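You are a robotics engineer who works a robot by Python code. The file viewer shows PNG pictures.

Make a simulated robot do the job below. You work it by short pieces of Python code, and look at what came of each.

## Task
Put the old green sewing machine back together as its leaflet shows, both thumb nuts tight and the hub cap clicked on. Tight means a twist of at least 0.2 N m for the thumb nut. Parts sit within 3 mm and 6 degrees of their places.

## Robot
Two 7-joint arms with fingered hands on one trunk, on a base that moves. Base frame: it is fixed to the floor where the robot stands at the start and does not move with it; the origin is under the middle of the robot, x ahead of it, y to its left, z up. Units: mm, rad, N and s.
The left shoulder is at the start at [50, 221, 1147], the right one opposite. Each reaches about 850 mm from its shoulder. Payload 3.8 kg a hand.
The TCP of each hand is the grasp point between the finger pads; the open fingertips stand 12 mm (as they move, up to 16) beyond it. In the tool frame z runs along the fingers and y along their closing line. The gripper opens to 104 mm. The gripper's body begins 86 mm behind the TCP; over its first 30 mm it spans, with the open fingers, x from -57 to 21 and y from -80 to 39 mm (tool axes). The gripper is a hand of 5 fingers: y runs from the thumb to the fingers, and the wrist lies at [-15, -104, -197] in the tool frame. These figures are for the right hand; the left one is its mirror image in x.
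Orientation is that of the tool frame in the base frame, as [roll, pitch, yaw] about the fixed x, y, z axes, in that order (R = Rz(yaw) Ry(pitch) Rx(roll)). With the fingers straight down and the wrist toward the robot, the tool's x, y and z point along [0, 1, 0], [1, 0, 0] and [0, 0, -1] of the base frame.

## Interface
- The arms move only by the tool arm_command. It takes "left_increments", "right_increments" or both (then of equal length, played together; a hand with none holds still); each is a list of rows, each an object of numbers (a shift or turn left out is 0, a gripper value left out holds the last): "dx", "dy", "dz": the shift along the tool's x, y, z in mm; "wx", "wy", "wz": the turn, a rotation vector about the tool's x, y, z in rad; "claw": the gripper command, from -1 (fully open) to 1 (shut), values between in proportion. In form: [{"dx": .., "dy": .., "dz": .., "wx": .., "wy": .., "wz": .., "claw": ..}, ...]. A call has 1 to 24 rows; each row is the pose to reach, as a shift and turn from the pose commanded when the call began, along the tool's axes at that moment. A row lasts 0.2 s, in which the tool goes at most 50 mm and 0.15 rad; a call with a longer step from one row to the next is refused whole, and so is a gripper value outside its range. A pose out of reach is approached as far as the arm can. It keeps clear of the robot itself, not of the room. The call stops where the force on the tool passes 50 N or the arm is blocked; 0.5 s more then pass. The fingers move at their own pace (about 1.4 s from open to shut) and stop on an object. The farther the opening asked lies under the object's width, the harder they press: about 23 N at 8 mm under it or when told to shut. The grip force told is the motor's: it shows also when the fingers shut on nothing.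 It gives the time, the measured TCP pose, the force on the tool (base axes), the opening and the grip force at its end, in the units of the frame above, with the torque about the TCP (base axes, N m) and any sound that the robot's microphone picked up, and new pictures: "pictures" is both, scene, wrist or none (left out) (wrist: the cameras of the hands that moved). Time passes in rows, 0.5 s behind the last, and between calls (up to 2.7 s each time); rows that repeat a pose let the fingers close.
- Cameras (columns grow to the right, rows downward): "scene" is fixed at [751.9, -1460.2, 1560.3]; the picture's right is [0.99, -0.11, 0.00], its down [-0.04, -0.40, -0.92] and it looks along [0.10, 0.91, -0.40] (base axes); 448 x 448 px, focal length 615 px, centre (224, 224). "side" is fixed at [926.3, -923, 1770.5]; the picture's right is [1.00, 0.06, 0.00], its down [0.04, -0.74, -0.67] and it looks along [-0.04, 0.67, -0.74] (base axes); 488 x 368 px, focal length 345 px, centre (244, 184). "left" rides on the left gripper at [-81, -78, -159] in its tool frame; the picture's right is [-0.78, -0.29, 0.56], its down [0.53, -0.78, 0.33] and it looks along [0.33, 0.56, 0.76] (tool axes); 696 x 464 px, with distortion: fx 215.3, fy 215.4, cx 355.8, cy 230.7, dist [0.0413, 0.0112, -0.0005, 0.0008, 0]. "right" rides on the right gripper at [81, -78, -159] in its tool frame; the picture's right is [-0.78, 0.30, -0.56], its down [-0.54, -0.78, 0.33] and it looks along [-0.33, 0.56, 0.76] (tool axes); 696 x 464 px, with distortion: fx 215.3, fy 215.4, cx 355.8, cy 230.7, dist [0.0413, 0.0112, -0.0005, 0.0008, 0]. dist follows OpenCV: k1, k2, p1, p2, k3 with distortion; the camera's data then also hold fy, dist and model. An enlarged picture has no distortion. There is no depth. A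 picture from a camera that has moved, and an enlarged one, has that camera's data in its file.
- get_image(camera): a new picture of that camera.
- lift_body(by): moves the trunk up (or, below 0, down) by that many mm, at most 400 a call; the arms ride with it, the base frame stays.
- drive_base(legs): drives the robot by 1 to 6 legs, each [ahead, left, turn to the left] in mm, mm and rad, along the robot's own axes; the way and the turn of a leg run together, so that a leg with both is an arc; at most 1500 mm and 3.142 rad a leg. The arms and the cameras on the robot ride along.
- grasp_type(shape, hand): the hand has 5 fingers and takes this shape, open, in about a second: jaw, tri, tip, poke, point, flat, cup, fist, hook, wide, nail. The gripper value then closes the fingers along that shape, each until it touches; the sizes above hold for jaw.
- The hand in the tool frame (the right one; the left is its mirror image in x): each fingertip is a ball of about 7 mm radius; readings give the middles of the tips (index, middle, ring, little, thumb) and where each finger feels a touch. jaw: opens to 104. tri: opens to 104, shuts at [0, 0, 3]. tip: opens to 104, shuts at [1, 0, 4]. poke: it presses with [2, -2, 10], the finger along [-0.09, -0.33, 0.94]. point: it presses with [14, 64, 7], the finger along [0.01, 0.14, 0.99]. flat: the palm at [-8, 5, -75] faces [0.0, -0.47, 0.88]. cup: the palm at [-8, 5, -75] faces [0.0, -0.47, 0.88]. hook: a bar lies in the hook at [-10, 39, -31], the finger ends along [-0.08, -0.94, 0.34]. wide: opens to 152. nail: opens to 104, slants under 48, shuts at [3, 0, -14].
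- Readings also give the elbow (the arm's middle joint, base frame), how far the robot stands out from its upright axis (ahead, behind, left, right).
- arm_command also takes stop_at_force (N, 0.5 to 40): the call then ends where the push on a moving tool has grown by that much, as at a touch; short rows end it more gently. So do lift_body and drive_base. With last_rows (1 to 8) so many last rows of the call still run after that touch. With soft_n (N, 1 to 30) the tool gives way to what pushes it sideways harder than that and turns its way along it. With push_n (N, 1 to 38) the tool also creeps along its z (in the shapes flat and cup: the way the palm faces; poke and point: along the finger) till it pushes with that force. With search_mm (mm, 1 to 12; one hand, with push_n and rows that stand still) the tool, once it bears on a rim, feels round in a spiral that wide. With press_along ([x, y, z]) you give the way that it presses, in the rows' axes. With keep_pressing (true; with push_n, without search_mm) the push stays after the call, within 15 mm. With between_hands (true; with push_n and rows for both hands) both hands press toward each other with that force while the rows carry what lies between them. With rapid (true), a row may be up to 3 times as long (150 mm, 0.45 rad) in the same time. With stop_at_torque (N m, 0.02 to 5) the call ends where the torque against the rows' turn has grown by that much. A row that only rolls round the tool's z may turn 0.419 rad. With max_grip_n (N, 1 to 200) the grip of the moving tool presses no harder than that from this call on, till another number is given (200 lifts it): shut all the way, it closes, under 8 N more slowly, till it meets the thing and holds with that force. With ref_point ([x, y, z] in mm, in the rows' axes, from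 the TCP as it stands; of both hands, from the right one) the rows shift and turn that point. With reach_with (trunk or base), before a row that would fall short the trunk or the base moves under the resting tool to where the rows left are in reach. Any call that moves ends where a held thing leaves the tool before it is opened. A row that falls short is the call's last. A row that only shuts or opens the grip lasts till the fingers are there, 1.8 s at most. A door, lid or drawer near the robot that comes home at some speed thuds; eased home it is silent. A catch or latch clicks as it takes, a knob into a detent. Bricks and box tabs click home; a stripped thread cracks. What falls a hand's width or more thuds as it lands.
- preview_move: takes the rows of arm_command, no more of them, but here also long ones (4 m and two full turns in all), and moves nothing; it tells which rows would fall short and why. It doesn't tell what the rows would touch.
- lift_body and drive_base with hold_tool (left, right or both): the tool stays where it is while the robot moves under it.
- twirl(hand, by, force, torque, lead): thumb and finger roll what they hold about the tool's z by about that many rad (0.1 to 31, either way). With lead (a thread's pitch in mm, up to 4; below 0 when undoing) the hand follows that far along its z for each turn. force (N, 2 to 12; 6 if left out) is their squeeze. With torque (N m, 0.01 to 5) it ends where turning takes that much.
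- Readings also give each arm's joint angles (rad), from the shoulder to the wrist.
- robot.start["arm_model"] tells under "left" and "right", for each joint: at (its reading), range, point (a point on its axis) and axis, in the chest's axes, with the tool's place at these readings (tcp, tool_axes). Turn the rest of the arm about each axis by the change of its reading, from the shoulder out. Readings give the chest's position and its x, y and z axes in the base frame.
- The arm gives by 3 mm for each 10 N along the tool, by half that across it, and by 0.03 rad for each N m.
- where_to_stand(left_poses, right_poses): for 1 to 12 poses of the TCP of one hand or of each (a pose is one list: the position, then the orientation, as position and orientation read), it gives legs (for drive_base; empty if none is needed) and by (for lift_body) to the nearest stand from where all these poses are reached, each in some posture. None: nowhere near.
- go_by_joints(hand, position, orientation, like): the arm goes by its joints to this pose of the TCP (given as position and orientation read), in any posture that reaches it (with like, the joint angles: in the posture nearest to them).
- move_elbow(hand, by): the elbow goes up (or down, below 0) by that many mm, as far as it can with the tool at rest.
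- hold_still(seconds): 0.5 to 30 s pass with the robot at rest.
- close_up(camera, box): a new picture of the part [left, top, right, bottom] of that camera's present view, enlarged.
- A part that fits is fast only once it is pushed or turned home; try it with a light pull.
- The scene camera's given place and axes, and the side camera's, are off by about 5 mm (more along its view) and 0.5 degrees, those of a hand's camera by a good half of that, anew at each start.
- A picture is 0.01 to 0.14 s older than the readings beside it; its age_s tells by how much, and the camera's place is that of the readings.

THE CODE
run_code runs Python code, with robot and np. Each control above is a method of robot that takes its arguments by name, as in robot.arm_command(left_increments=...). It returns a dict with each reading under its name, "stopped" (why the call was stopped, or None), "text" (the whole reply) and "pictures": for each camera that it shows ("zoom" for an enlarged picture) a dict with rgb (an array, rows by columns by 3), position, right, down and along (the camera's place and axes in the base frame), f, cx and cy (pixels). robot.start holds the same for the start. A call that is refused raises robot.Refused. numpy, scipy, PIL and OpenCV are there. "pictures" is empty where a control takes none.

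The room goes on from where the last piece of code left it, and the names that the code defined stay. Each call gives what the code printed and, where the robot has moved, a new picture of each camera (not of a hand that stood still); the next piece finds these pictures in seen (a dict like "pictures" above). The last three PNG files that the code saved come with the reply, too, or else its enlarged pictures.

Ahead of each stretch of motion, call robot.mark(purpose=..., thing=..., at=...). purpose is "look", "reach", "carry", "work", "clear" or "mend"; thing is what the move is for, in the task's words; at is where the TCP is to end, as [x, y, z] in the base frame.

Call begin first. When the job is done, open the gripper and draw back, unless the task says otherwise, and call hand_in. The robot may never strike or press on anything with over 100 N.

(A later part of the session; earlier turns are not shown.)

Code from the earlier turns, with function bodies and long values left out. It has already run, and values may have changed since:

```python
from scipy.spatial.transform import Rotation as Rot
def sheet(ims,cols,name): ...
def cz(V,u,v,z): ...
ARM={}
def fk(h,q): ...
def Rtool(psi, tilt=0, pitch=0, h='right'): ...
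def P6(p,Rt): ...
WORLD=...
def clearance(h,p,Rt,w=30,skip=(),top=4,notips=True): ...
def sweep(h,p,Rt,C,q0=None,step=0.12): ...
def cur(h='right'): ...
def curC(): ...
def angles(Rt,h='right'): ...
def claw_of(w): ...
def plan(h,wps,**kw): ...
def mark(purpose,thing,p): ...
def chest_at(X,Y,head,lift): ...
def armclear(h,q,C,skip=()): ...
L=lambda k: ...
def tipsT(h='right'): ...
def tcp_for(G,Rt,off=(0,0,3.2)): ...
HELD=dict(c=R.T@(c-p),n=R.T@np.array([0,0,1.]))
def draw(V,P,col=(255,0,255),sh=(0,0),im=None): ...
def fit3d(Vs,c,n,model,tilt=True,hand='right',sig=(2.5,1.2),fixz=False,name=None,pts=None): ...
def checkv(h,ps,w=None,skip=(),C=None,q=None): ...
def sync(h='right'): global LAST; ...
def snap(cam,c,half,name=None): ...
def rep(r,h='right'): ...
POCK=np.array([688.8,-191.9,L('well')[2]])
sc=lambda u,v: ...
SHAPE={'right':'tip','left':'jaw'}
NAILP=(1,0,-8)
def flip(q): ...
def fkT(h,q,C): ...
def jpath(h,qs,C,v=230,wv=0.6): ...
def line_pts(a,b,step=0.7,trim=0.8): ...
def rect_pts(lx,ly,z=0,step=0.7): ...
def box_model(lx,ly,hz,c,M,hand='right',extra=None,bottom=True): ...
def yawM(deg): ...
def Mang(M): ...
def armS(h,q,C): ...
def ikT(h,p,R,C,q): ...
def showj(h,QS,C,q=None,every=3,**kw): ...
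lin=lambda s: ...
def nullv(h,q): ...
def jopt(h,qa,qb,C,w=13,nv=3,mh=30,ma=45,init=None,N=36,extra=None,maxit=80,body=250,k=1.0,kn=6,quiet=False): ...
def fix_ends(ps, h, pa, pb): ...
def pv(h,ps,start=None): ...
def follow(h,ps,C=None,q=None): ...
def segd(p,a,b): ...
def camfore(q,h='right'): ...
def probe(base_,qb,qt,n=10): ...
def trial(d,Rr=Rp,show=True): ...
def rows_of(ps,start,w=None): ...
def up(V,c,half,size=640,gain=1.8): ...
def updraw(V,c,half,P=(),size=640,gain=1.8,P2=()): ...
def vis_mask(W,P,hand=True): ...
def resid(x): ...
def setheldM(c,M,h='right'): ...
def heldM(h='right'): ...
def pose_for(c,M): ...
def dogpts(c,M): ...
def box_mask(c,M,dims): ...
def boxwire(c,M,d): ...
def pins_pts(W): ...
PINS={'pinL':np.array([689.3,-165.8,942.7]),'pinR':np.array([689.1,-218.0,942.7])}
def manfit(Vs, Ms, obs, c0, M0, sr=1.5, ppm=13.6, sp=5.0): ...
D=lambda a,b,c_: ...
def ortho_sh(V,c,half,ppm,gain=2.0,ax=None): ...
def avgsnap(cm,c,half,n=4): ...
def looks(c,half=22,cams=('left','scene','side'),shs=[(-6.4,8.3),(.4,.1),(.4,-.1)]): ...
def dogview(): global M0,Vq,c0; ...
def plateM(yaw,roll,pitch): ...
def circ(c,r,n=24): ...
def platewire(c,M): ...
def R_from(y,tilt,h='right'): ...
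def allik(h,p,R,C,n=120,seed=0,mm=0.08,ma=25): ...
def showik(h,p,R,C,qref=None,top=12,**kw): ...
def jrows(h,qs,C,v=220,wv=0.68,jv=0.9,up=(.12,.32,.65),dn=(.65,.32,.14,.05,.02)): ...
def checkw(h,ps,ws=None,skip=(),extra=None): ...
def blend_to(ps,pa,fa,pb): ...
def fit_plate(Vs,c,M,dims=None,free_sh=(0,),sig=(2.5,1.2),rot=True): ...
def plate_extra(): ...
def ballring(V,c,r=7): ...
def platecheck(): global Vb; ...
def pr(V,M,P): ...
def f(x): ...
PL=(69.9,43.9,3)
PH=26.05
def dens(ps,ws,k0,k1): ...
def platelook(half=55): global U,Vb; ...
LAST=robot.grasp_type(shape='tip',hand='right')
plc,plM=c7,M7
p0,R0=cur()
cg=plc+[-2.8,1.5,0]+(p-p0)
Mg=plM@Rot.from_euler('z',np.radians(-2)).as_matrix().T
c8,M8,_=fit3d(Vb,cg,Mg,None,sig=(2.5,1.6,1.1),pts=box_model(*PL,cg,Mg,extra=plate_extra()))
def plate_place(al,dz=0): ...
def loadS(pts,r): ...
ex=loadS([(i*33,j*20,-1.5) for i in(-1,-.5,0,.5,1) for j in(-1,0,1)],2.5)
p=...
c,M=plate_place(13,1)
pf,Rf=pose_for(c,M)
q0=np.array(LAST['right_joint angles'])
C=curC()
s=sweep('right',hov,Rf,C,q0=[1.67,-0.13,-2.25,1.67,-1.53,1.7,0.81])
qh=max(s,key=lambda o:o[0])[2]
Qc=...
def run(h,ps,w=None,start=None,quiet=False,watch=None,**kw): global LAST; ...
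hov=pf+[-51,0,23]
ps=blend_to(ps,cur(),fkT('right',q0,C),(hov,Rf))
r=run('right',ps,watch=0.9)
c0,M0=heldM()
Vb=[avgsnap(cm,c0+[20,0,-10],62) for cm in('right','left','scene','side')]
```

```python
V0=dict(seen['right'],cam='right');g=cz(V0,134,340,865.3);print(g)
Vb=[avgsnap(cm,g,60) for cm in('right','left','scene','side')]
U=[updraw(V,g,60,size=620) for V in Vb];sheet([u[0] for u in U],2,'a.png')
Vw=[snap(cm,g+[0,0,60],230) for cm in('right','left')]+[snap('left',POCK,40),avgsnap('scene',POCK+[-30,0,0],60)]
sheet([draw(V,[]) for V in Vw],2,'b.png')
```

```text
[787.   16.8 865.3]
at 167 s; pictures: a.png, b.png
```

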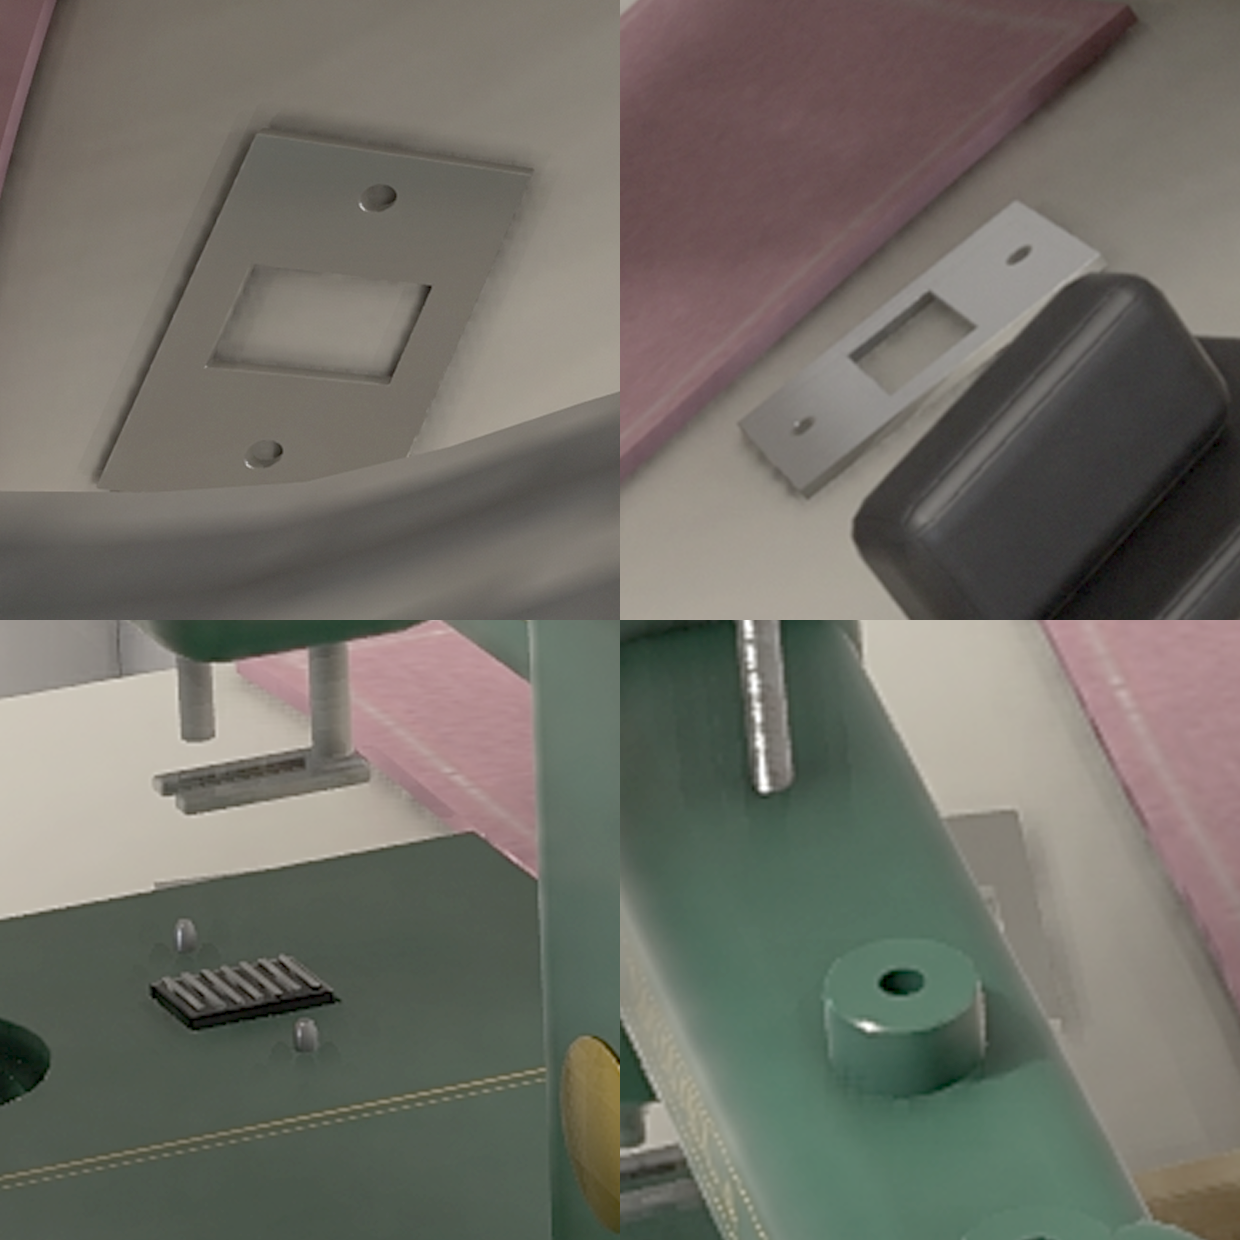

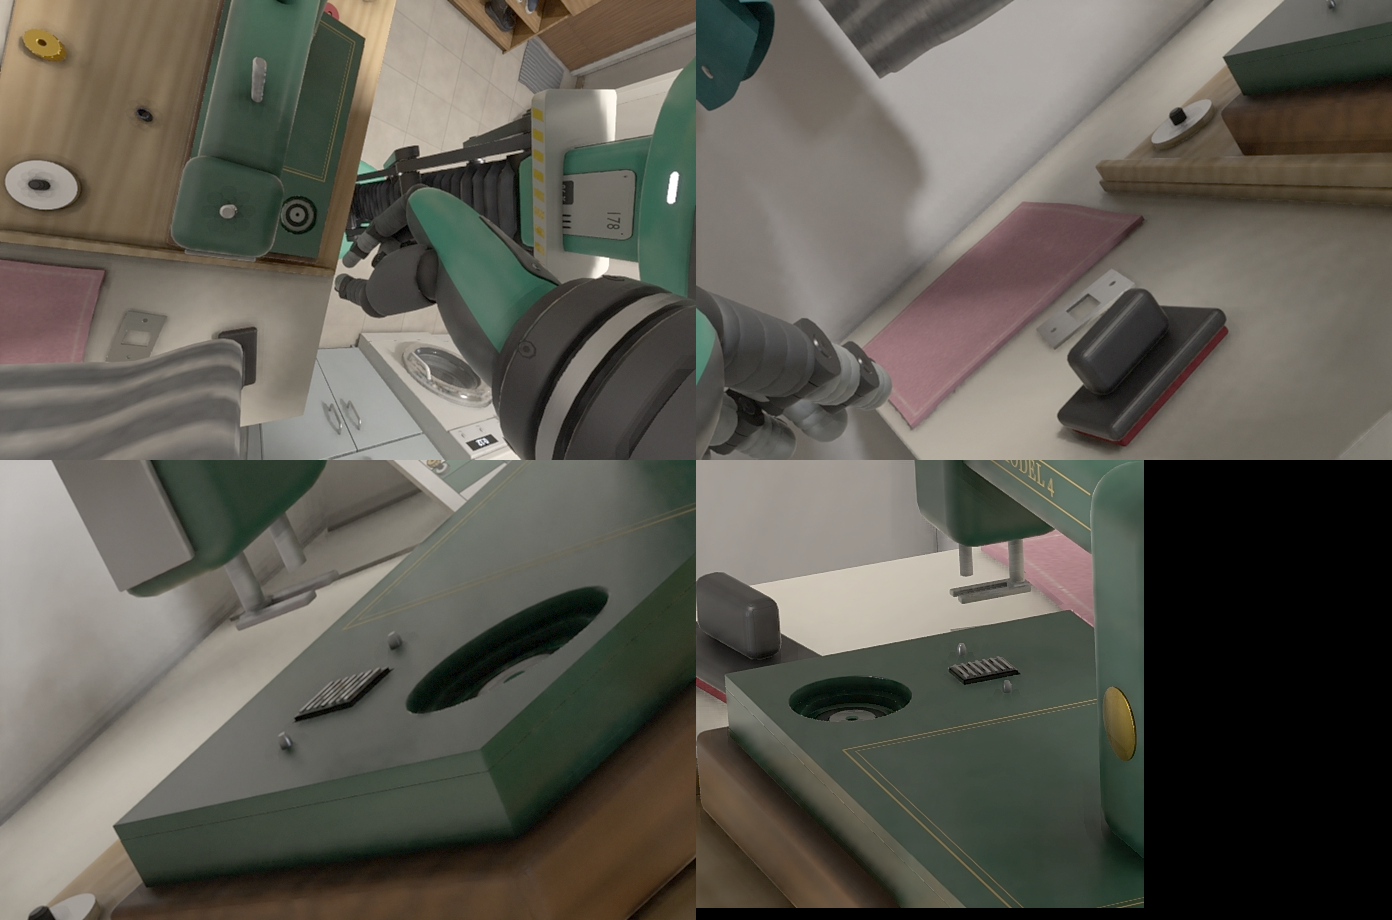

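```python
a,b=PL[0]/2,PL[1]/2
obs=[(0,(-a,-b,0),(259,133)),(0,(-a,b,0),(531,176)),(0,(a,-b,0),(97,484)),(0,(-PH,0,0),(378,198)),(0,(PH,0,0),(264,454)),
(1,(-a,-b,0),(397,200)),(1,(a,-b,0),(119,424)),(1,(a,b,0),(186,490)),(1,(-PH,0,0),(398,255)),(1,(PH,0,0),(182,427))]
c9,M9=manfit(Vb,[u[1] for u in U],obs,g,yawM(85),sr=10,ppm=5.2,sp=20);print(c9,Mang(M9))
c9,M9,_=fit3d(Vb[:2],c9,yawM(Mang(M9)['yaw']),None,tilt=False,sig=(1.6,1.1),pts=box_model(*PL,c9,M9,hand=None,extra=plate_extra()));print(c9,Mang(M9))
sheet([updraw(V,g,50,P=platewire(c9,M9)[::2],size=690)[0] for V in Vb[:2]],2,'a.png')
print(SHAPE,cur('left')[0],angles(cur('left')[1],'left'),LAST['left_joint angles'])
SHAPE['left']='nail';C=curC();ql=np.array(LAST['left_joint angles']);yaw=Mang(M9)['yaw']
NAILL=np.array([-1,0,-8.])
for tl,off in((-33,13),(-35,11),(-30,15)):
    Rk=Rtool(yaw-90,tl,0,'left');pk=tcp_for(c9+M9[0]*off+[0,0,-1.5],Rk,NAILL);Rq=Rtool(0,tl,0,'left');pq=tcp_for(np.array([689.2,-191.9+off,944.2]),Rq,NAILL)
    print(tl,off,pk.round(1),clearance('left',pk,Rk,47,top=4),'\n   ',pq.round(1),clearance('left',pq,Rq,42,top=6))
Rk=Rtool(yaw-90,-33,0,'left');pk=tcp_for(c9+M9[0]*13+[0,0,-1.5],Rk,NAILL);Rq=Rtool(0,-33,0,'left');pq=tcp_for(np.array([689.2,-191.9+13,944.2]),Rq,NAILL)
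print('pick');_=showik('left',pk,Rk,C,top=6,n=60);print('place');_=showik('left',pq,Rq,C,top=6,n=60)
```

```text
res [-0.7  0.8 -0.6  0.9 -0.4  1.4 -0.3  0.9 -0.4  0.9  1.9 -0.2  1.2  0.
  0.2  0.1  2.2 -0.1  1.8  0. ] sd [0.12 0.1  0.16]
[785.63794461  22.42100021 862.48353924] {'yaw': 80.09, 'n': array([0.01 , 0.001, 1.   ])}
[785.72740678  23.87554092 863.84998042] {'yaw': 80.11, 'n': array([0., 0., 1.])}
{'right': 'tip', 'left': 'jaw'} [ 422.59050796  193.01013596 1010.6       ] (-19.95, 0.07, 30.17) [0.557, 1.866, -1.433, 1.88, 0.436, 0.763, 0.672]
-33 13 [787.4  33.2 855.1] [('little/table', -2.3), ('ring/table', 2.8), ('thumb/table', 3.1), ('index/table', 4.2)] 
    [ 689.2 -182.4  936.9] [('index/head', 0.2), ('palm/head', 4.0), ('ring/bed', 4.2), ('thumb/bed', 4.6), ('index/bed', 5.7), ('flange/towel', 6.0)]
-35 11 [787.   31.  855.2] [('little/table', -4.2), ('ring/table', 1.4), ('thumb/table', 2.8), ('index/table', 4.0)] 
    [ 689.2 -184.7  937.1] [('index/head', 0.8), ('ring/bed', 2.8), ('thumb/bed', 4.3), ('palm/head', 4.4), ('index/bed', 5.4), ('flange/towel', 5.7)]
-30 15 [787.8  35.6 854.9] [('little/table', 0.6), ('thumb/table', 3.5), ('index/table', 4.5), ('ring/table', 4.9)] 
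    [ 689.2 -180.   936.8] [('index/head', -1.5), ('palm/head', 2.4), ('thumb/bed', 5.0), ('index/bed', 6.0), ('ring/bed', 6.4), ('flange/towel', 7.0)]
pick
place
[ 0.86  0.64 -1.44  1.77  0.82 -0.56  1.  ] m 0.75 d 1.9 (46, 'towel') [ 329.  130. 1171.]
[ 0.6   0.57 -1.13  1.77  0.82 -0.7   0.76] m 0.75 d 2.02 (46, 'towel') [ 301.  101. 1125.]
[ 1.26  0.6  -1.92  1.77  0.63 -0.35  1.5 ] m 0.65 d 2.08 (46, 'towel') [ 376.  143. 1245.]
[ 1.5   0.49 -2.2   1.77  0.23 -0.26  2.12] m 0.36 d 2.56 (46, 'towel') [ 409.  131. 1295.]
[ 0.1   0.1  -0.45  1.77  0.6  -1.11  0.18] m 0.5 d 2.84 (46, 'towel') [ 259.  -52. 1046.]
[ 1.67  0.35 -2.43  1.77 -0.31 -0.27  2.88] m 0.13 d 3.32 (46, 'towel') [ 439.  104. 1338.]
at 167 s; pictures: a.png
```

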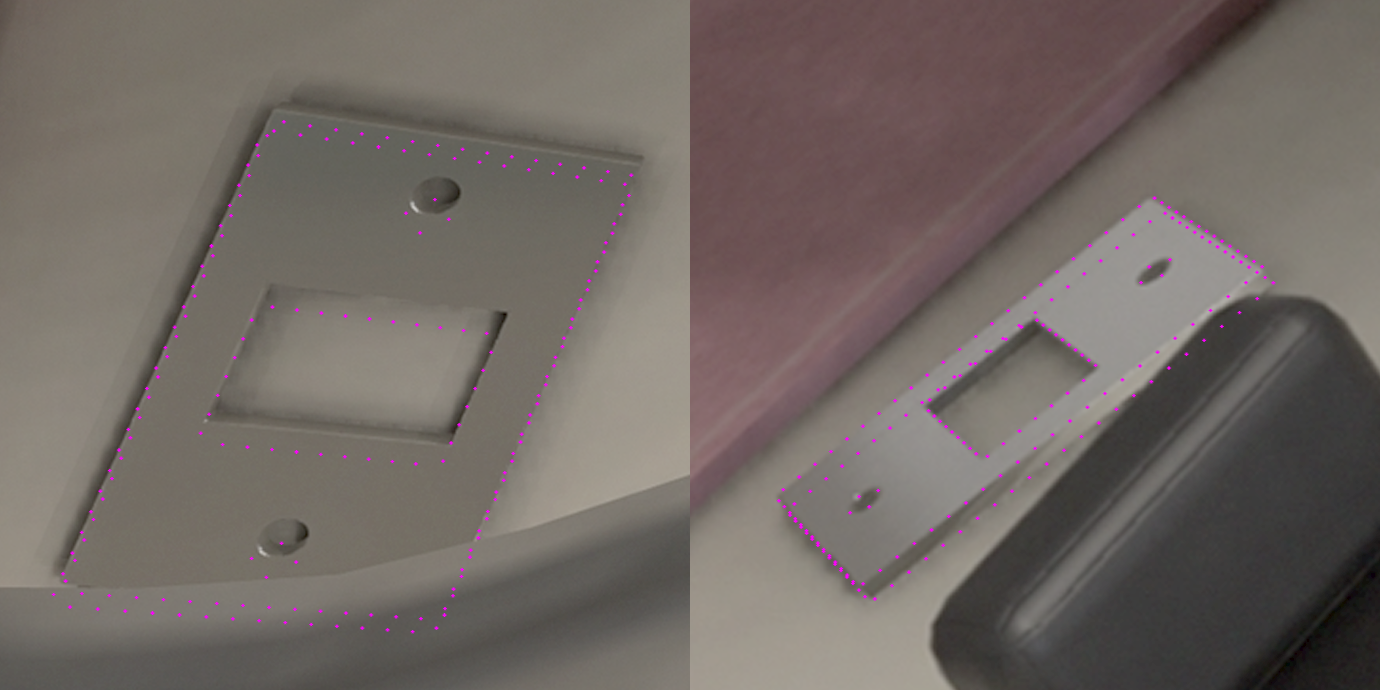

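```python
m=ARM['left'];print(np.linalg.norm(m['P'][3]-m['P'][1]),np.linalg.norm(m['P'][5]-m['P'][3]))
plc=np.array([785.5,22,865.3]);plM=yawM(80.1)
Rk=Rtool(80.1-90,-30,0,'left');pk=tcp_for(plc+plM[0]*10+[0,0,-1.3],Rk,NAILL);print(pk,clearance('left',pk,Rk,47,top=4))
for nm_,Cc in(('now',C),('lift-60',chest_at(296,-291,25,110)),('lift-110',chest_at(296,-291,25,60)),('left80',chest_at(296,-210,25,170)),('left80,h15',chest_at(300,-210,15,170))):
    print(nm_,(Cc[0]+Cc[1]@m['P'][1]).round());_=showik('left',pk,Rk,Cc,top=3,n=30,ma=-100,mm=0.02)
print(robot.where_to_stand(left_poses=[P6(pk,Rk),P6(pq,Rq)])['text'])
fp=np.array([[675,-157,1015],[721,-157,1015],[721,-157,1098],[675,-157,1098.]])
Vh=[snap('left',np.array([690,-170,1040.]),70),avgsnap('scene',np.array([690,-180,1020.]),60),snap('right',np.array([698,-170,1090.]),50)]
hw=boxwire(np.array([698,-187.25,1107.7]),np.eye(3),(54,55.5,99.7))
U=[updraw(V,np.array([690,-170,z]),60,P=hw,size=690) for V,z in zip(Vh,(1040,1020,1090))];sheet([u[0] for u in U],2,'a.png')
```

```text
293.51947124509473 329.23020821303743
[786.68046957  28.76378566 856.57179677] [('little/table', 2.3), ('thumb/table', 5.2), ('index/table', 6.2), ('ring/table', 6.5)]
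now [ 217.  -88. 1334.]
lift-60 [ 227.  -79. 1262.]
[ 1.58  0.33 -2.49  0.91  0.3   0.62  2.1 ] m 0.08 d 2.74 (22, 'clothes') [ 449.  110. 1224.]
[ 1.43  0.45 -2.08  0.91 -0.3   0.62  2.38] m 0.49 d 2.76 (38, 'clothes') [ 424.  127. 1193.]
[ 0.93  0.42 -0.95  0.91  1.65 -0.94 -0.4 ] m 0.82 d 2.99 (70, 'clothes') [ 387.  104. 1097.]
lift-110 [ 237.  -74. 1210.]
[ 1.8   0.4  -2.53  1.14  0.28  0.56  2.15] m 0.03 d 2.77 (23, 'clothes') [ 445.  132. 1223.]
[ 1.65  0.54 -2.19  1.14 -0.28  0.56  2.47] m 0.38 d 2.8 (39, 'clothes') [ 421.  154. 1189.]
[ 1.21  0.62 -1.38  1.14  1.95 -0.79 -0.27] m 0.91 d 2.85 (67, 'clothes') [ 384.  156. 1102.]
left80 [ 216.   -3. 1325.]
[ 1.37  0.14 -2.52  0.77  0.47  0.53  2.01] m 0.04 d 2.81 (14, 'clothes') [ 460.  136. 1241.]
[ 1.23  0.26 -2.05  0.77 -0.29  0.51  2.36] m 0.52 d 2.84 (31, 'clothes') [ 435.  155. 1211.]
[ 0.96  0.3  -1.36  0.77  1.97 -0.67 -0.47] m 0.7 d 3.09 (53, 'clothes') [ 406.  149. 1162.]
left80,h15 [ 257.    7. 1325.]
[ 1.42  0.48 -2.39  1.09  0.41  0.35  1.91] m 0.18 d 2.43 (6, 'clothes') [ 479.  187. 1259.]
[ 1.48  0.41 -2.54  1.09  0.69  0.39  1.74] m 0.03 d 2.48 (0, 'clothes') [ 491.  176. 1271.]
[ 1.26  0.58 -2.05  1.09 -0.29  0.34  2.36] m 0.52 d 2.59 (22, 'clothes') [ 454.  203. 1230.]
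legs: []
by: -300.0
at 167 s; pictures: scene, side, a.png
```

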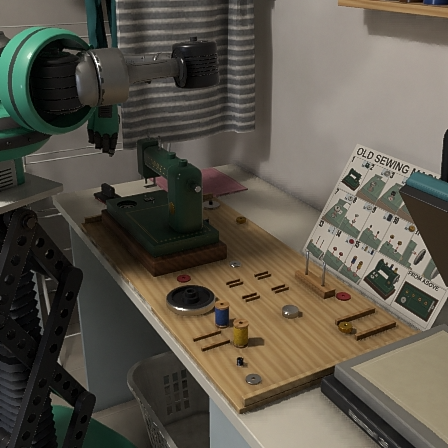

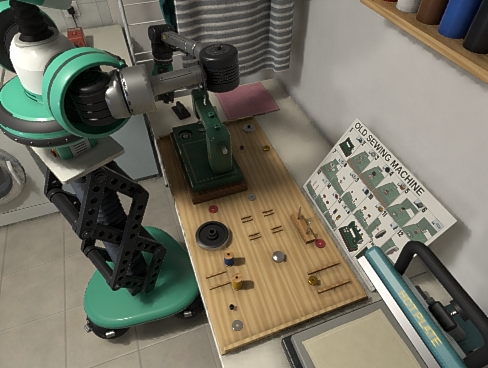

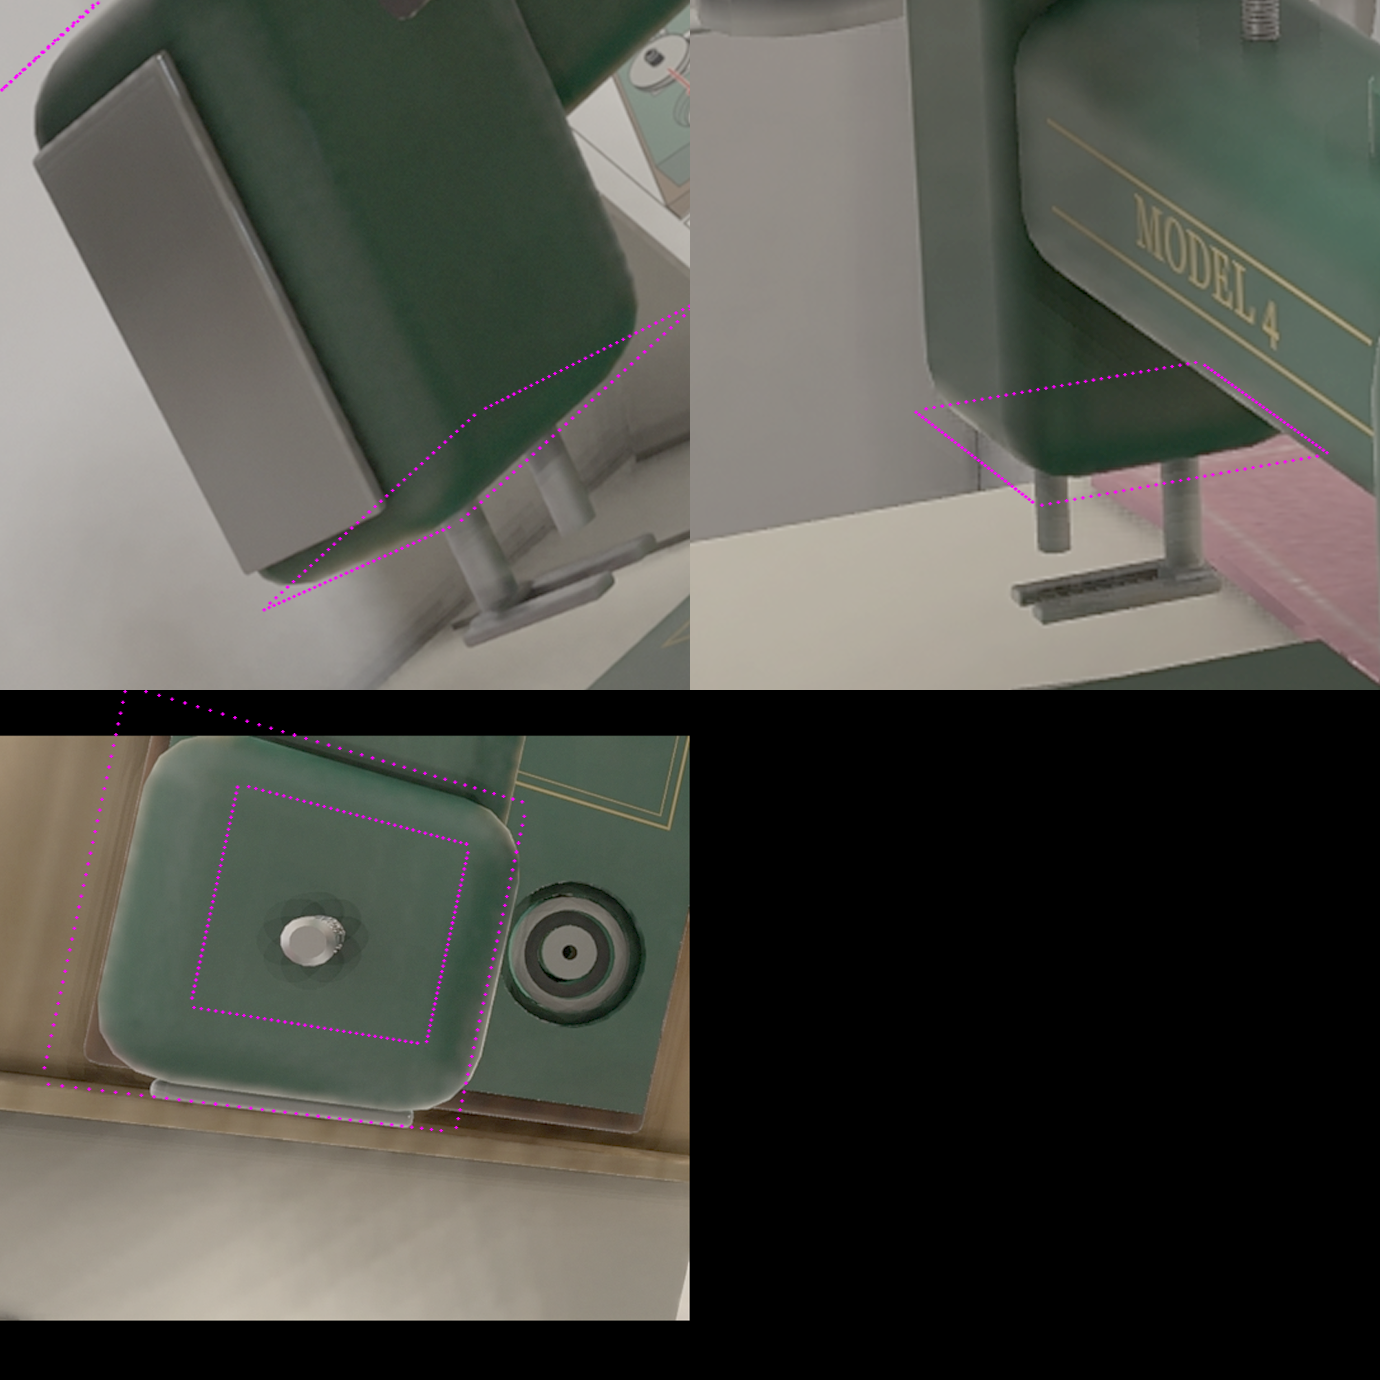

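```python
WORLD['face']=([676,-160,1015],[720,-156.8,1091],0);SHAPE['left']='jaw'
knob=L('knob');print(knob);SHAPE['right']='nail';C=curC()
for psi,tl in((45,0),(60,0),(75,0),(60,-12),(80,-15)):
    R=Rtool(psi,tl);p=tcp_for(np.r_[knob[:2],880.2],R,NAILP);print(psi,tl,clearance('right',p,R,22,top=3))
    _=showik('right',p,R,C,qref=np.array([1.5,1.2,-1.8,1.5,0,0.5,1.3]),top=4,n=60)
SHAPE['right']='tip'
```

```text
[ 891.97695858 -163.23909344  888.794241  ]
45 0 [('thumb/board', 13.1), ('index/board', 13.3), ('index/ledgeL', 13.7)]
[ 1.37  0.46 -2.1   1.12  1.09 -0.37  0.81] m 0.47 d 1.73 (42, 'pillar') [ 687. -474. 1262.]
[ 1.37  0.46 -2.1   1.12 -2.05  0.37 -2.33] m 0.47 d 4.26 (42, 'pillar') [ 687. -474. 1262.]
60 0 [('index/ledgeL', 9.4), ('tips/ledgeL', 10.1), ('thumb/board', 13.1)]
[ 1.5   0.34 -2.43  1.02 -0.68  0.16  2.67] m 0.13 d 1.96 (64, 'pillar') [ 689. -444. 1289.]
[ 1.19  0.51 -1.75  1.02  1.5  -0.44 -0.08] m 0.82 d 2.42 (34, 'pillar') [ 676. -490. 1226.]
[ 1.31  0.47 -2.    1.02  1.71 -0.33 -0.09] m 0.56 d 2.53 (46, 'pillar') [ 684. -478. 1251.]
[ 1.5   0.34 -2.43  1.02  2.46 -0.16 -0.47] m 0.13 d 3.31 (64, 'pillar') [ 689. -444. 1289.]
75 0 [('index/ledgeL', 7.3), ('tips/ledgeL', 7.3), ('thumb/board', 13.1)]
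[ 1.34  0.4  -2.1   0.86 -0.67  0.44  2.19] m 0.47 d 1.55 (59, 'pillar') [ 683. -458. 1252.]
[ 1.19  0.45 -1.75  0.86 -1.11  0.54  2.35] m 0.65 d 1.85 (43, 'pillar') [ 675. -473. 1225.]
[ 1.19  0.45 -1.75  0.86  2.03 -0.54 -0.79] m 0.81 d 3.26 (43, 'pillar') [ 675. -473. 1225.]
[ 1.34  0.4  -2.1   0.86  2.47 -0.44 -0.96] m 0.39 d 3.64 (59, 'pillar') [ 683. -458. 1252.]
60 -12 [('index/ledgeL', 10.7), ('tips/ledgeL', 11.4), ('thumb/board', 12.7)]
[ 1.37  0.37 -2.26  0.81 -0.29  0.43  2.26] m 0.31 d 1.55 (62, 'pillar') [ 683. -451. 1257.]
[ 1.32  0.4  -2.11  0.81 -0.53  0.45  2.37] m 0.46 d 1.63 (56, 'pillar') [ 682. -460. 1247.]
[ 1.17  0.45 -1.73  0.81 -1.02  0.54  2.57] m 0.44 d 1.95 (38, 'pillar') [ 673. -475. 1219.]
[ 1.17  0.45 -1.73  0.81  2.12 -0.54 -0.58] m 0.74 d 3.2 (38, 'pillar') [ 673. -475. 1219.]
80 -15 [('index/ledgeL', 7.2), ('tips/ledgeL', 7.2), ('thumb/board', 12.5)]
at 167 s; pictures: none, as the robot has not moved
```

```python
q0=np.array(LAST['right_joint angles']);Cl=chest_at(296,-291,25,80);Cl=(Cl[0]+C[0]-chest_at(296,-291,25,170)[0],Cl[1]);print(Cl[0])
for p,psi,tl,pt in(([890,-215,1130],90,0,15),([900,-230,1150],90,0,20),([890,-230,1180],90,0,20)):
    R=Rtool(psi,tl,pt);q,ok=ikT('right',p,R,C,[1.7,0.9,-2.1,1.5,-0.35,0.55,1.6]);pp,RR=fkT('right',q,Cl)
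    print(q.round(2),ok,clearance('right',p,R,30,top=2),armclear('right',q,C),'| low',pp.round(),clearance('right',pp,RR,104,top=2),armclear('right',q,Cl))
Rpk=Rtool(90,0,15);ppk=np.array([890,-215,1130.]);qp,_=ikT('right',ppk,Rpk,C,[1.7,0.9,-2.1,1.5,-0.35,0.55,1.6])
Qr=jopt('right',q0,qp,C,w=21,init=[[1.6,0.8,-1.6,2.0,-1.0,1.15,0.9],[1.65,1.05,-1.75,1.8,-0.6,0.85,1.3]],mh=35,k=1.5,kn=4,N=36);_=showj('right',Qr,C,every=4)
ps,_=jrows('right',Qr,C);ps=blend_to(ps,cur(),fkT('right',q0,C),(ppk,Rpk));hc=checkw('right',ps)
```

```text
[ 291.52618652 -296.73414304 1243.03      ]
[ 1.91  0.84 -2.2   1.37 -0.36  0.72  1.87] True [('index/towel', 95.2), ('tips/towel', 99.3)] (156, 'shelf') | low [ 893. -212.  997.] [('index/towel', 69.8), ('tips/towel', 69.8)] (125, 'pillar')
[ 1.88  0.91 -2.13  1.35 -0.31  0.77  1.8 ] True [('index/towel', 114.2), ('tips/towel', 116.1)] (150, 'shelf') | low [ 904. -226. 1017.] [('tips/towel', 80.4), ('index/towel', 83.0)] (133, 'pillar')
[ 1.97  0.93 -2.16  1.41 -0.33  0.78  1.87] True [('wrist/shelf', 103.9), ('index/towel', 114.2)] (126, 'shelf') | low [ 896. -225. 1047.] [('tips/towel', 78.0), ('index/towel', 82.1)] (148, 'pillar')
cost 0.62 hand [38 36 35 35 36 37 40 44 46 47 48 49 47 45 42 40 39 39 36 35 35 37 41 47
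 48 50 53 57 62 68 72 76 80 85 91 98] arm 57.0 body 280.0
0 [ 605. -160. 1089.] [-114.    6.  -27.] [ 1.62  0.49 -1.67  1.98 -1.38  1.56  0.7 ] 0.01 
4 [ 636. -167. 1147.] [-135.   25.  -23.] [ 1.6   0.67 -1.52  1.87 -1.09  1.55  0.62] 0.16 
8 [ 675. -160. 1165.] [-164.   32.  -10.] [ 1.56  0.73 -1.48  1.72 -0.92  1.44  0.89] 0.25 
12 [ 724. -157. 1168.] [169.  29.   4.] [ 1.53  0.78 -1.49  1.59 -0.8   1.31  1.19] 0.32 
16 [ 781. -165. 1160.] [139.  18.  14.] [ 1.52  0.83 -1.52  1.48 -0.75  1.15  1.53] 0.4 
20 [ 849. -191. 1141.] [108.   5.  16.] [ 1.54  0.88 -1.6   1.4  -0.78  0.95  1.9 ] 0.49 
24 [ 889. -214. 1130.] [91.  0. 15.] [ 1.56  0.92 -1.66  1.37 -0.82  0.84  2.12] 0.53 
26 [ 890. -215. 1130.] [90.  0. 15.] [ 1.56  0.92 -1.66  1.37 -0.82  0.84  2.12] 0.53 
27 rows; hand [35, 33, 37, 41, 42, 43, 40, 37, 35, 35, 35, 35, 38, 42, 46, 48, 52, 58, 66, 72, 78, 86, 92, 95, 97, 98, 98] ('wrist/towel', 33.6) arm (55, 'towel') ikerr 0.0 margin 0.44 end [ 1.56  0.92 -1.66  1.37 -0.82  0.84  2.12]
  steps 22 0.135 every row is in reach
at 167 s; pictures: scene, side
```

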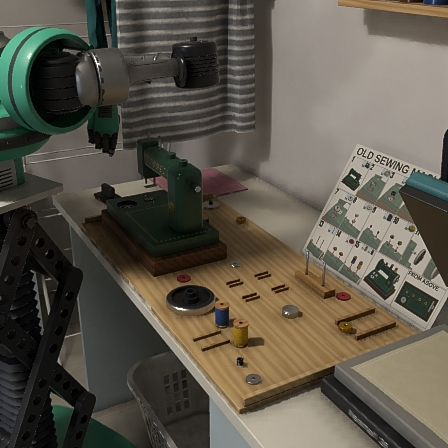

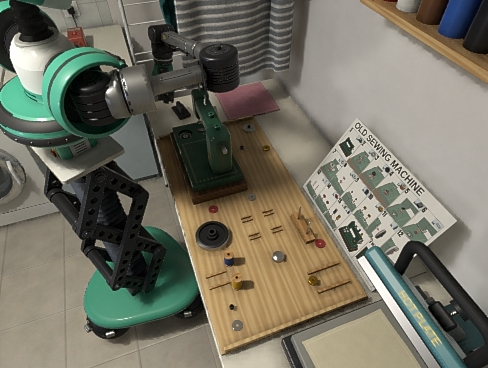

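```python
mark('mend','needle plate',ppk)
r=run('right',ps,w=25,watch=0.9,max_grip_n=10)
C=curC();q=np.array(LAST['right_joint angles']);print(armclear('right',q,Cl))
assert not r['stopped'] and armclear('right',q,Cl)[0]>50
LAST=robot.lift_body(by=-90);rep(LAST);sync('left');print(curC()[0],cur('left')[0],angles(cur('left')[1],'left'),LAST['left_joint angles'])
```

```text
t=173.7 stop=None right p=[ 888.45 -215.3  1132.37] ang=(90.45, 0.52, 15.22) F=[-0.9  0.1  0.4] M=[ 0.02 -0.01  0.02] open=21.2 grip=0.1 elbow=[ 671. -600. 1325.] q=[1.522, 0.927, -1.607, 1.367, -0.85, 0.853, 2.121]
   tips [-0.7, 19.4, 4.2] [0.5, -21.1, 3.4] {"right joints allow a turn about the tool's z of": [0.524, -1.047]}
   lag [ 2.2 -0.5  0.5]
(101, 'pillar')
t=175.4 stop=None right p=[ 890.08 -215.42 1043.16] ang=(90.21, 0.35, 14.88) F=[-0.2  0.4 -0.1] M=[-0.02 -0.01 -0.02] open=21.2 grip=0.2 elbow=[ 680. -609. 1209.] q=[1.424, 0.963, -1.37, 1.443, -1.028, 0.922, 2.239]
   tips [-0.7, 19.4, 4.2] [0.5, -21.1, 3.4] {}
   lag [ 0.5 -0.5 -0.4]
[ 285.03167115 -299.35002329 1239.9       ] [423.91212814 195.06714633 921.84226711] (-20.1, 0.33, 30.09) [0.361, 1.927, -1.281, 1.916, 0.581, 0.817, 0.548]
at 175 s; pictures: scene, right, left, side
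```

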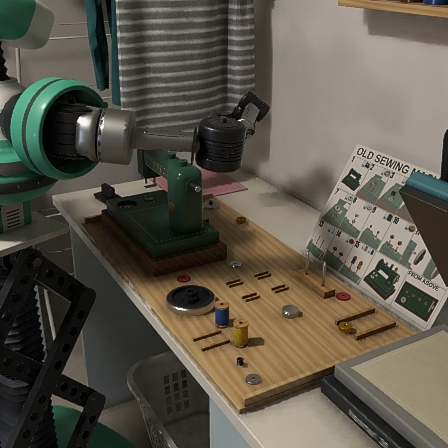

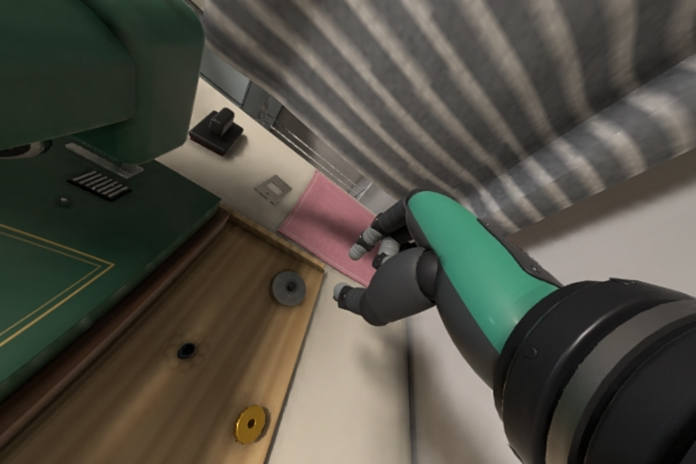

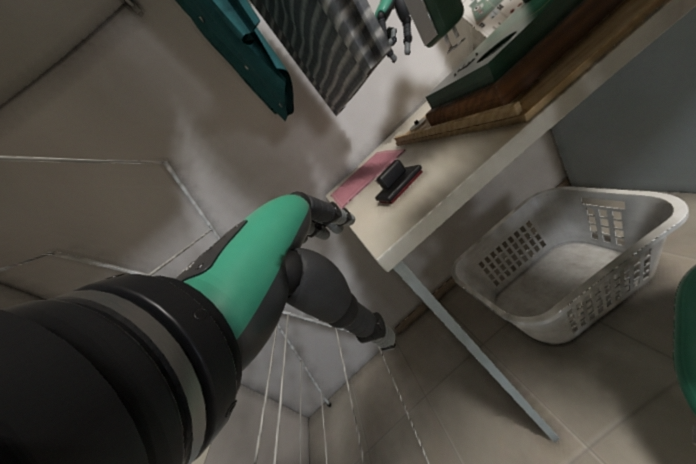

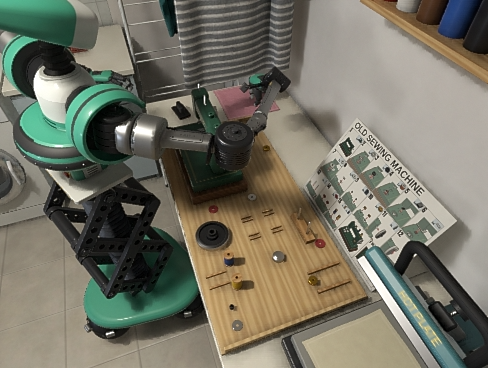

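```python
V0=dict(seen['right'],cam='right');print([cz(V0,u,v,868) for u,v in((281,233),(316,172))])
Vb=[avgsnap('right',plc,50)]
c9,M9,_=fit3d(Vb,plc,plM,None,tilt=False,fixz=True,sig=(3,1.6,1.1),pts=box_model(*PL,plc,plM,hand=None,extra=plate_extra()));print(c9,Mang(M9))
sheet([updraw(V,plc,60,P=platewire(c9,M9)[::2],size=690)[0] for V in Vb],2,'a.png')
WORLD['cloth']=([832,-75,860],[1040,160,870],0)
mark('mend','needle plate',pk)
LAST=robot.grasp_type(shape='nail',hand='left');SHAPE['left']='nail';rep(LAST,'left')
C=curC();hk=pk+[0,0,22]
wps=[([520,150,955],Rtool(-15,-15,15,'left')),([690,65,945],Rtool(-10,-30,5,'left')),(hk,Rk)]
ps=plan('left',wps,v=220,blend=80);hc=checkw('left',ps,[47]*len(ps));checkv('left',ps[::2],47)
```

```text
[array([840.4, -72.8, 868. ]), array([838.2, 155.5, 868. ])]
[787.38902869  19.26838256 865.3       ] {'yaw': 79.97, 'n': array([0., 0., 1.])}
t=176.3 stop=None left p=[424.49 195.65 921.27] ang=(-20.13, 0.21, 30.05) F=[0.7 0.8 0.6] M=[ 0.03 -0.01  0.03] open=101.7 grip=0.1 elbow=[  97.  170. 1313.] q=[0.361, 1.923, -1.283, 1.915, 0.581, 0.817, 0.548]
   tips [-0.2, 56.3, 3.6] [-0.1, -59.6, 2.1] {}
   lag [-2.  -1.6 -0.6]
17 rows; hand [103, 100, 96, 100, 80, 61, 52, 39, 37, 30, 8, 11, 24, 25, 20, 18, 18] ('wrist/clothes', 8.1) arm (15, 'clothes') ikerr 66.6 margin 0.0 end [-1.15  2.57  0.53  1.52  0.31  0.35  2.08]
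  steps 39 0.106 every row is in reach
[428. 194. 923.]  ('index/table', 111.4) (259, 'cabinet') j 4 0.6 [  97.  171. 1312.]
[457. 180. 933.]  ('index/table', 105.5) (244, 'rack') j 4 0.54 [ 105.  173. 1317.]
[514. 153. 949.]  ('tips/stamp', 80.0) (199, 'rack') j 4 0.51 [ 138.  186. 1318.]
[579. 120. 952.]  ('tips/stamp', 52.8) (171, 'clothes') j 1 0.55 [ 202.  201. 1313.]
[649.  86. 947.]  ('tips/stamp', 37.0) (89, 'clothes') j 1 0.2 [ 287.  196. 1312.]
[715.  56. 926.]  ('wrist/clothes', 8.1) (30, 'clothes') j 1 0.0 [ 371.  168. 1299.]
[769.  36. 891.] FAIL ('wrist/clothes', 24.7) (17, 'clothes') j 1 0.0 [ 390.  155. 1303.]
[784.  30. 880.] FAIL ('tips/cloth', 20.3) (15, 'clothes') j 1 0.0 [ 390.  155. 1304.]
[787.  29. 879.] FAIL ('tips/cloth', 18.1) (15, 'clothes') j 1 0.0 [ 390.  155. 1304.]
at 176 s; pictures: scene, side, a.png
```

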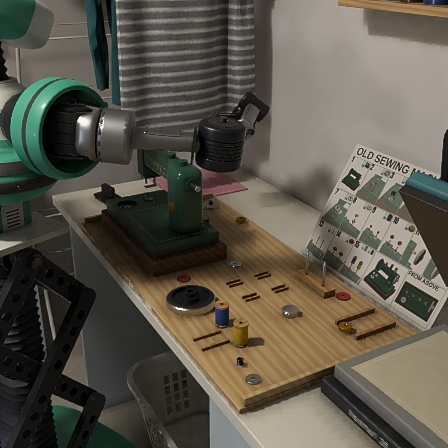

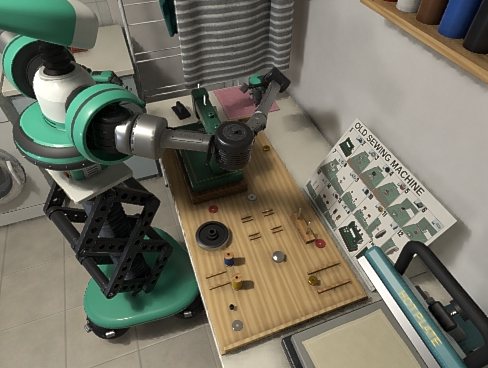

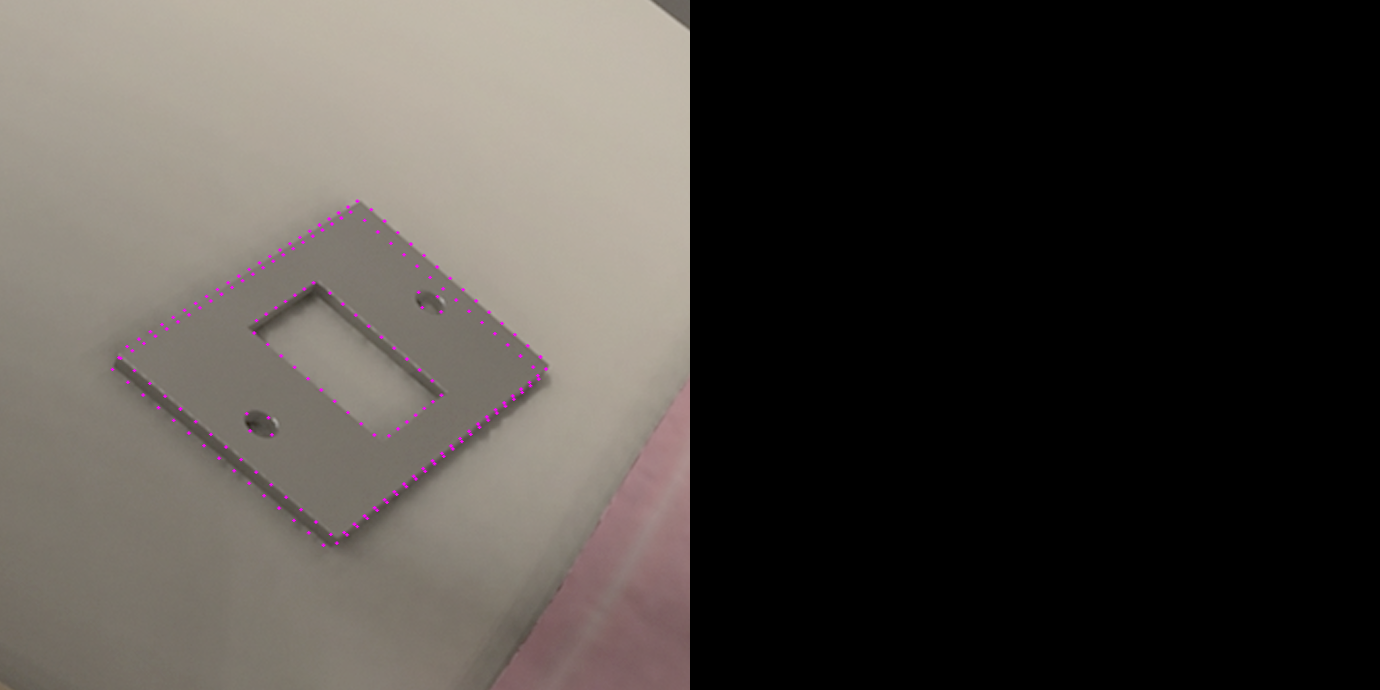

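```python
plc=np.array([786.5,20.5,865.3]);plM=yawM(80.0)
Rk=Rtool(-10,-30,0,'left');pk=tcp_for(plc+plM[0]*10+[0,0,-1.3],Rk,NAILL);hk=pk+[0,0,20]
ql=np.array(LAST['left_joint angles']);p,R=cur('left')
wps=[([520,150,945],Rtool(-15,-15,25,'left')),([680,70,932],Rtool(-10,-32,18,'left')),([750,42,905],Rtool(-10,-31,5,'left')),(hk,Rk)]
ps=plan('left',wps,v=220,blend=70)
for o in sweep('left',p,R,C,q0=ql)[::3]:
    F=follow('left',ps,q=o[2]);lim=ARM['left']['lim']
    print(o,'->',F[-1].round(2),np.minimum(F-lim[:,0],lim[:,1]-F).min().round(2),min(armclear('left',q,C) for q in F),(C[0]+C[1]@fk('left',F[-1])[2][3]).round())
print([clearance('left',p,R,47,top=1)[0] for p,R in ps[6:]])
```

```text
(0.05, (250, 'rack'), array([-0.93,  2.51, -0.73,  1.91,  1.47,  1.51,  0.12]), array([ 331.,  173., 1343.])) -> [-1.15  2.57  0.53  1.52  0.31  0.35  2.07] 0.0 (16, 'clothes') [ 390.  154. 1304.]
(0.21, (256, 'cabinet'), array([-0.74,  2.35, -0.73,  1.91,  1.31,  1.32,  0.15]), array([ 274.,  183., 1355.])) -> [-1.15  2.57  0.53  1.52  0.31  0.35  2.07] 0.0 (16, 'clothes') [ 390.  154. 1304.]
(0.36, (256, 'cabinet'), array([-0.54,  2.2 , -0.76,  1.91,  1.14,  1.15,  0.22]), array([ 220.,  187., 1356.])) -> [-1.15  2.57  0.53  1.52  0.31  0.35  2.07] 0.0 (16, 'clothes') [ 390.  154. 1304.]
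(0.48, (256, 'cabinet'), array([-0.31,  2.08, -0.85,  1.91,  0.97,  1.01,  0.3 ]), array([ 174.,  185., 1347.])) -> [-1.15  2.57  0.53  1.52  0.31  0.35  2.07] 0.0 (16, 'clothes') [ 390.  154. 1304.]
(0.57, (256, 'cabinet'), array([-0.06,  2.  , -0.98,  1.91,  0.81,  0.91,  0.4 ]), array([ 138.,  181., 1334.])) -> [-1.15  2.57  0.53  1.52  0.31  0.35  2.07] 0.0 (16, 'clothes') [ 390.  154. 1304.]
(0.61, (256, 'cabinet'), array([ 0.19,  1.94, -1.15,  1.91,  0.66,  0.85,  0.5 ]), array([ 111.,  175., 1320.])) -> [-1.15  2.57  0.53  1.52  0.31  0.35  2.07] 0.0 (16, 'clothes') [ 390.  154. 1304.]
(0.61, (256, 'cabinet'), array([ 0.44,  1.91, -1.33,  1.91,  0.53,  0.8 ,  0.59]), array([  90.,  168., 1306.])) -> [ 0.99  0.51 -1.01  1.04 -1.47  0.95  2.86] 0.06 (44, 'clothes') [ 381.  122. 1091.]
(0.61, (256, 'cabinet'), array([ 0.7 ,  1.9 , -1.52,  1.91,  0.39,  0.76,  0.69]), array([  73.,  162., 1292.])) -> [ 1.08  0.55 -1.2   1.04 -1.31  0.87  2.84] 0.09 (44, 'clothes') [ 383.  132. 1110.]
(0.61, (256, 'cabinet'), array([ 0.95,  1.9 , -1.71,  1.91,  0.26,  0.74,  0.8 ]), array([  58.,  154., 1277.])) -> [ 1.2   0.58 -1.43  1.04 -1.1   0.79  2.8 ] 0.15 (44, 'clothes') [ 389.  141. 1133.]
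(0.61, (256, 'cabinet'), array([ 1.2 ,  1.92, -1.89,  1.91,  0.11,  0.73,  0.91]), array([  44.,  146., 1260.])) -> [ 1.32  0.58 -1.67  1.04 -0.87  0.71  2.72] 0.25 (38, 'clothes') [ 397.  145. 1157.]
(0.51, (256, 'cabinet'), array([ 1.44,  1.96, -2.06,  1.91, -0.06,  0.72,  1.04]), array([  31.,  136., 1241.])) -> [ 1.44  0.56 -1.9   1.04 -0.61  0.65  2.61] 0.38 (30, 'clothes') [ 407.  144. 1180.]
(0.37, (256, 'cabinet'), array([ 1.66,  2.02, -2.2 ,  1.91, -0.24,  0.74,  1.18]), array([  19.,  123., 1217.])) -> [ 1.55  0.51 -2.12  1.04 -0.33  0.6   2.47] 0.38 (23, 'clothes') [ 418.  139. 1202.]
(0.26, (256, 'cabinet'), array([ 1.87,  2.1 , -2.3 ,  1.91, -0.45,  0.78,  1.34]), array([  10.,  108., 1188.])) -> [ 1.65  0.44 -2.35  1.04  0.    0.59  2.3 ] 0.22 (15, 'clothes') [ 432.  130. 1222.]
(0.19, (256, 'cabinet'), array([ 2.07,  2.2 , -2.38,  1.91, -0.67,  0.85,  1.49]), array([   5.,   88., 1153.])) -> [ 1.72  0.36 -2.54  1.04  0.32  0.6   2.13] 0.0 (9, 'clothes') [ 445.  116. 1239.]
(0.15, (256, 'cabinet'), array([ 2.25,  2.33, -2.41,  1.91, -0.88,  0.96,  1.63]), array([   8.,   65., 1112.])) -> [ 1.72  0.37 -2.54  1.04  0.31  0.6   2.14] 0.0 (9, 'clothes') [ 445.  117. 1239.]
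(0.09, (256, 'cabinet'), array([ 2.42,  2.47, -2.41,  1.91, -1.09,  1.1 ,  1.75]), array([  23.,   40., 1067.])) -> [ 1.72  0.37 -2.54  1.04  0.31  0.6   2.14] 0.0 (9, 'clothes') [ 445.  117. 1239.]
[('tips/stamp', 23.9), ('thumb/stamp', 17.3), ('thumb/stamp', 14.0), ('thumb/stamp', 8.0), ('wrist/clothes', 22.3), ('wrist/clothes', 29.1), ('tips/cloth', 23.4), ('tips/cloth', 18.2), ('tips/cloth', 16.5), ('tips/cloth', 15.9)]
at 176 s; pictures: none, as the robot has not moved
```

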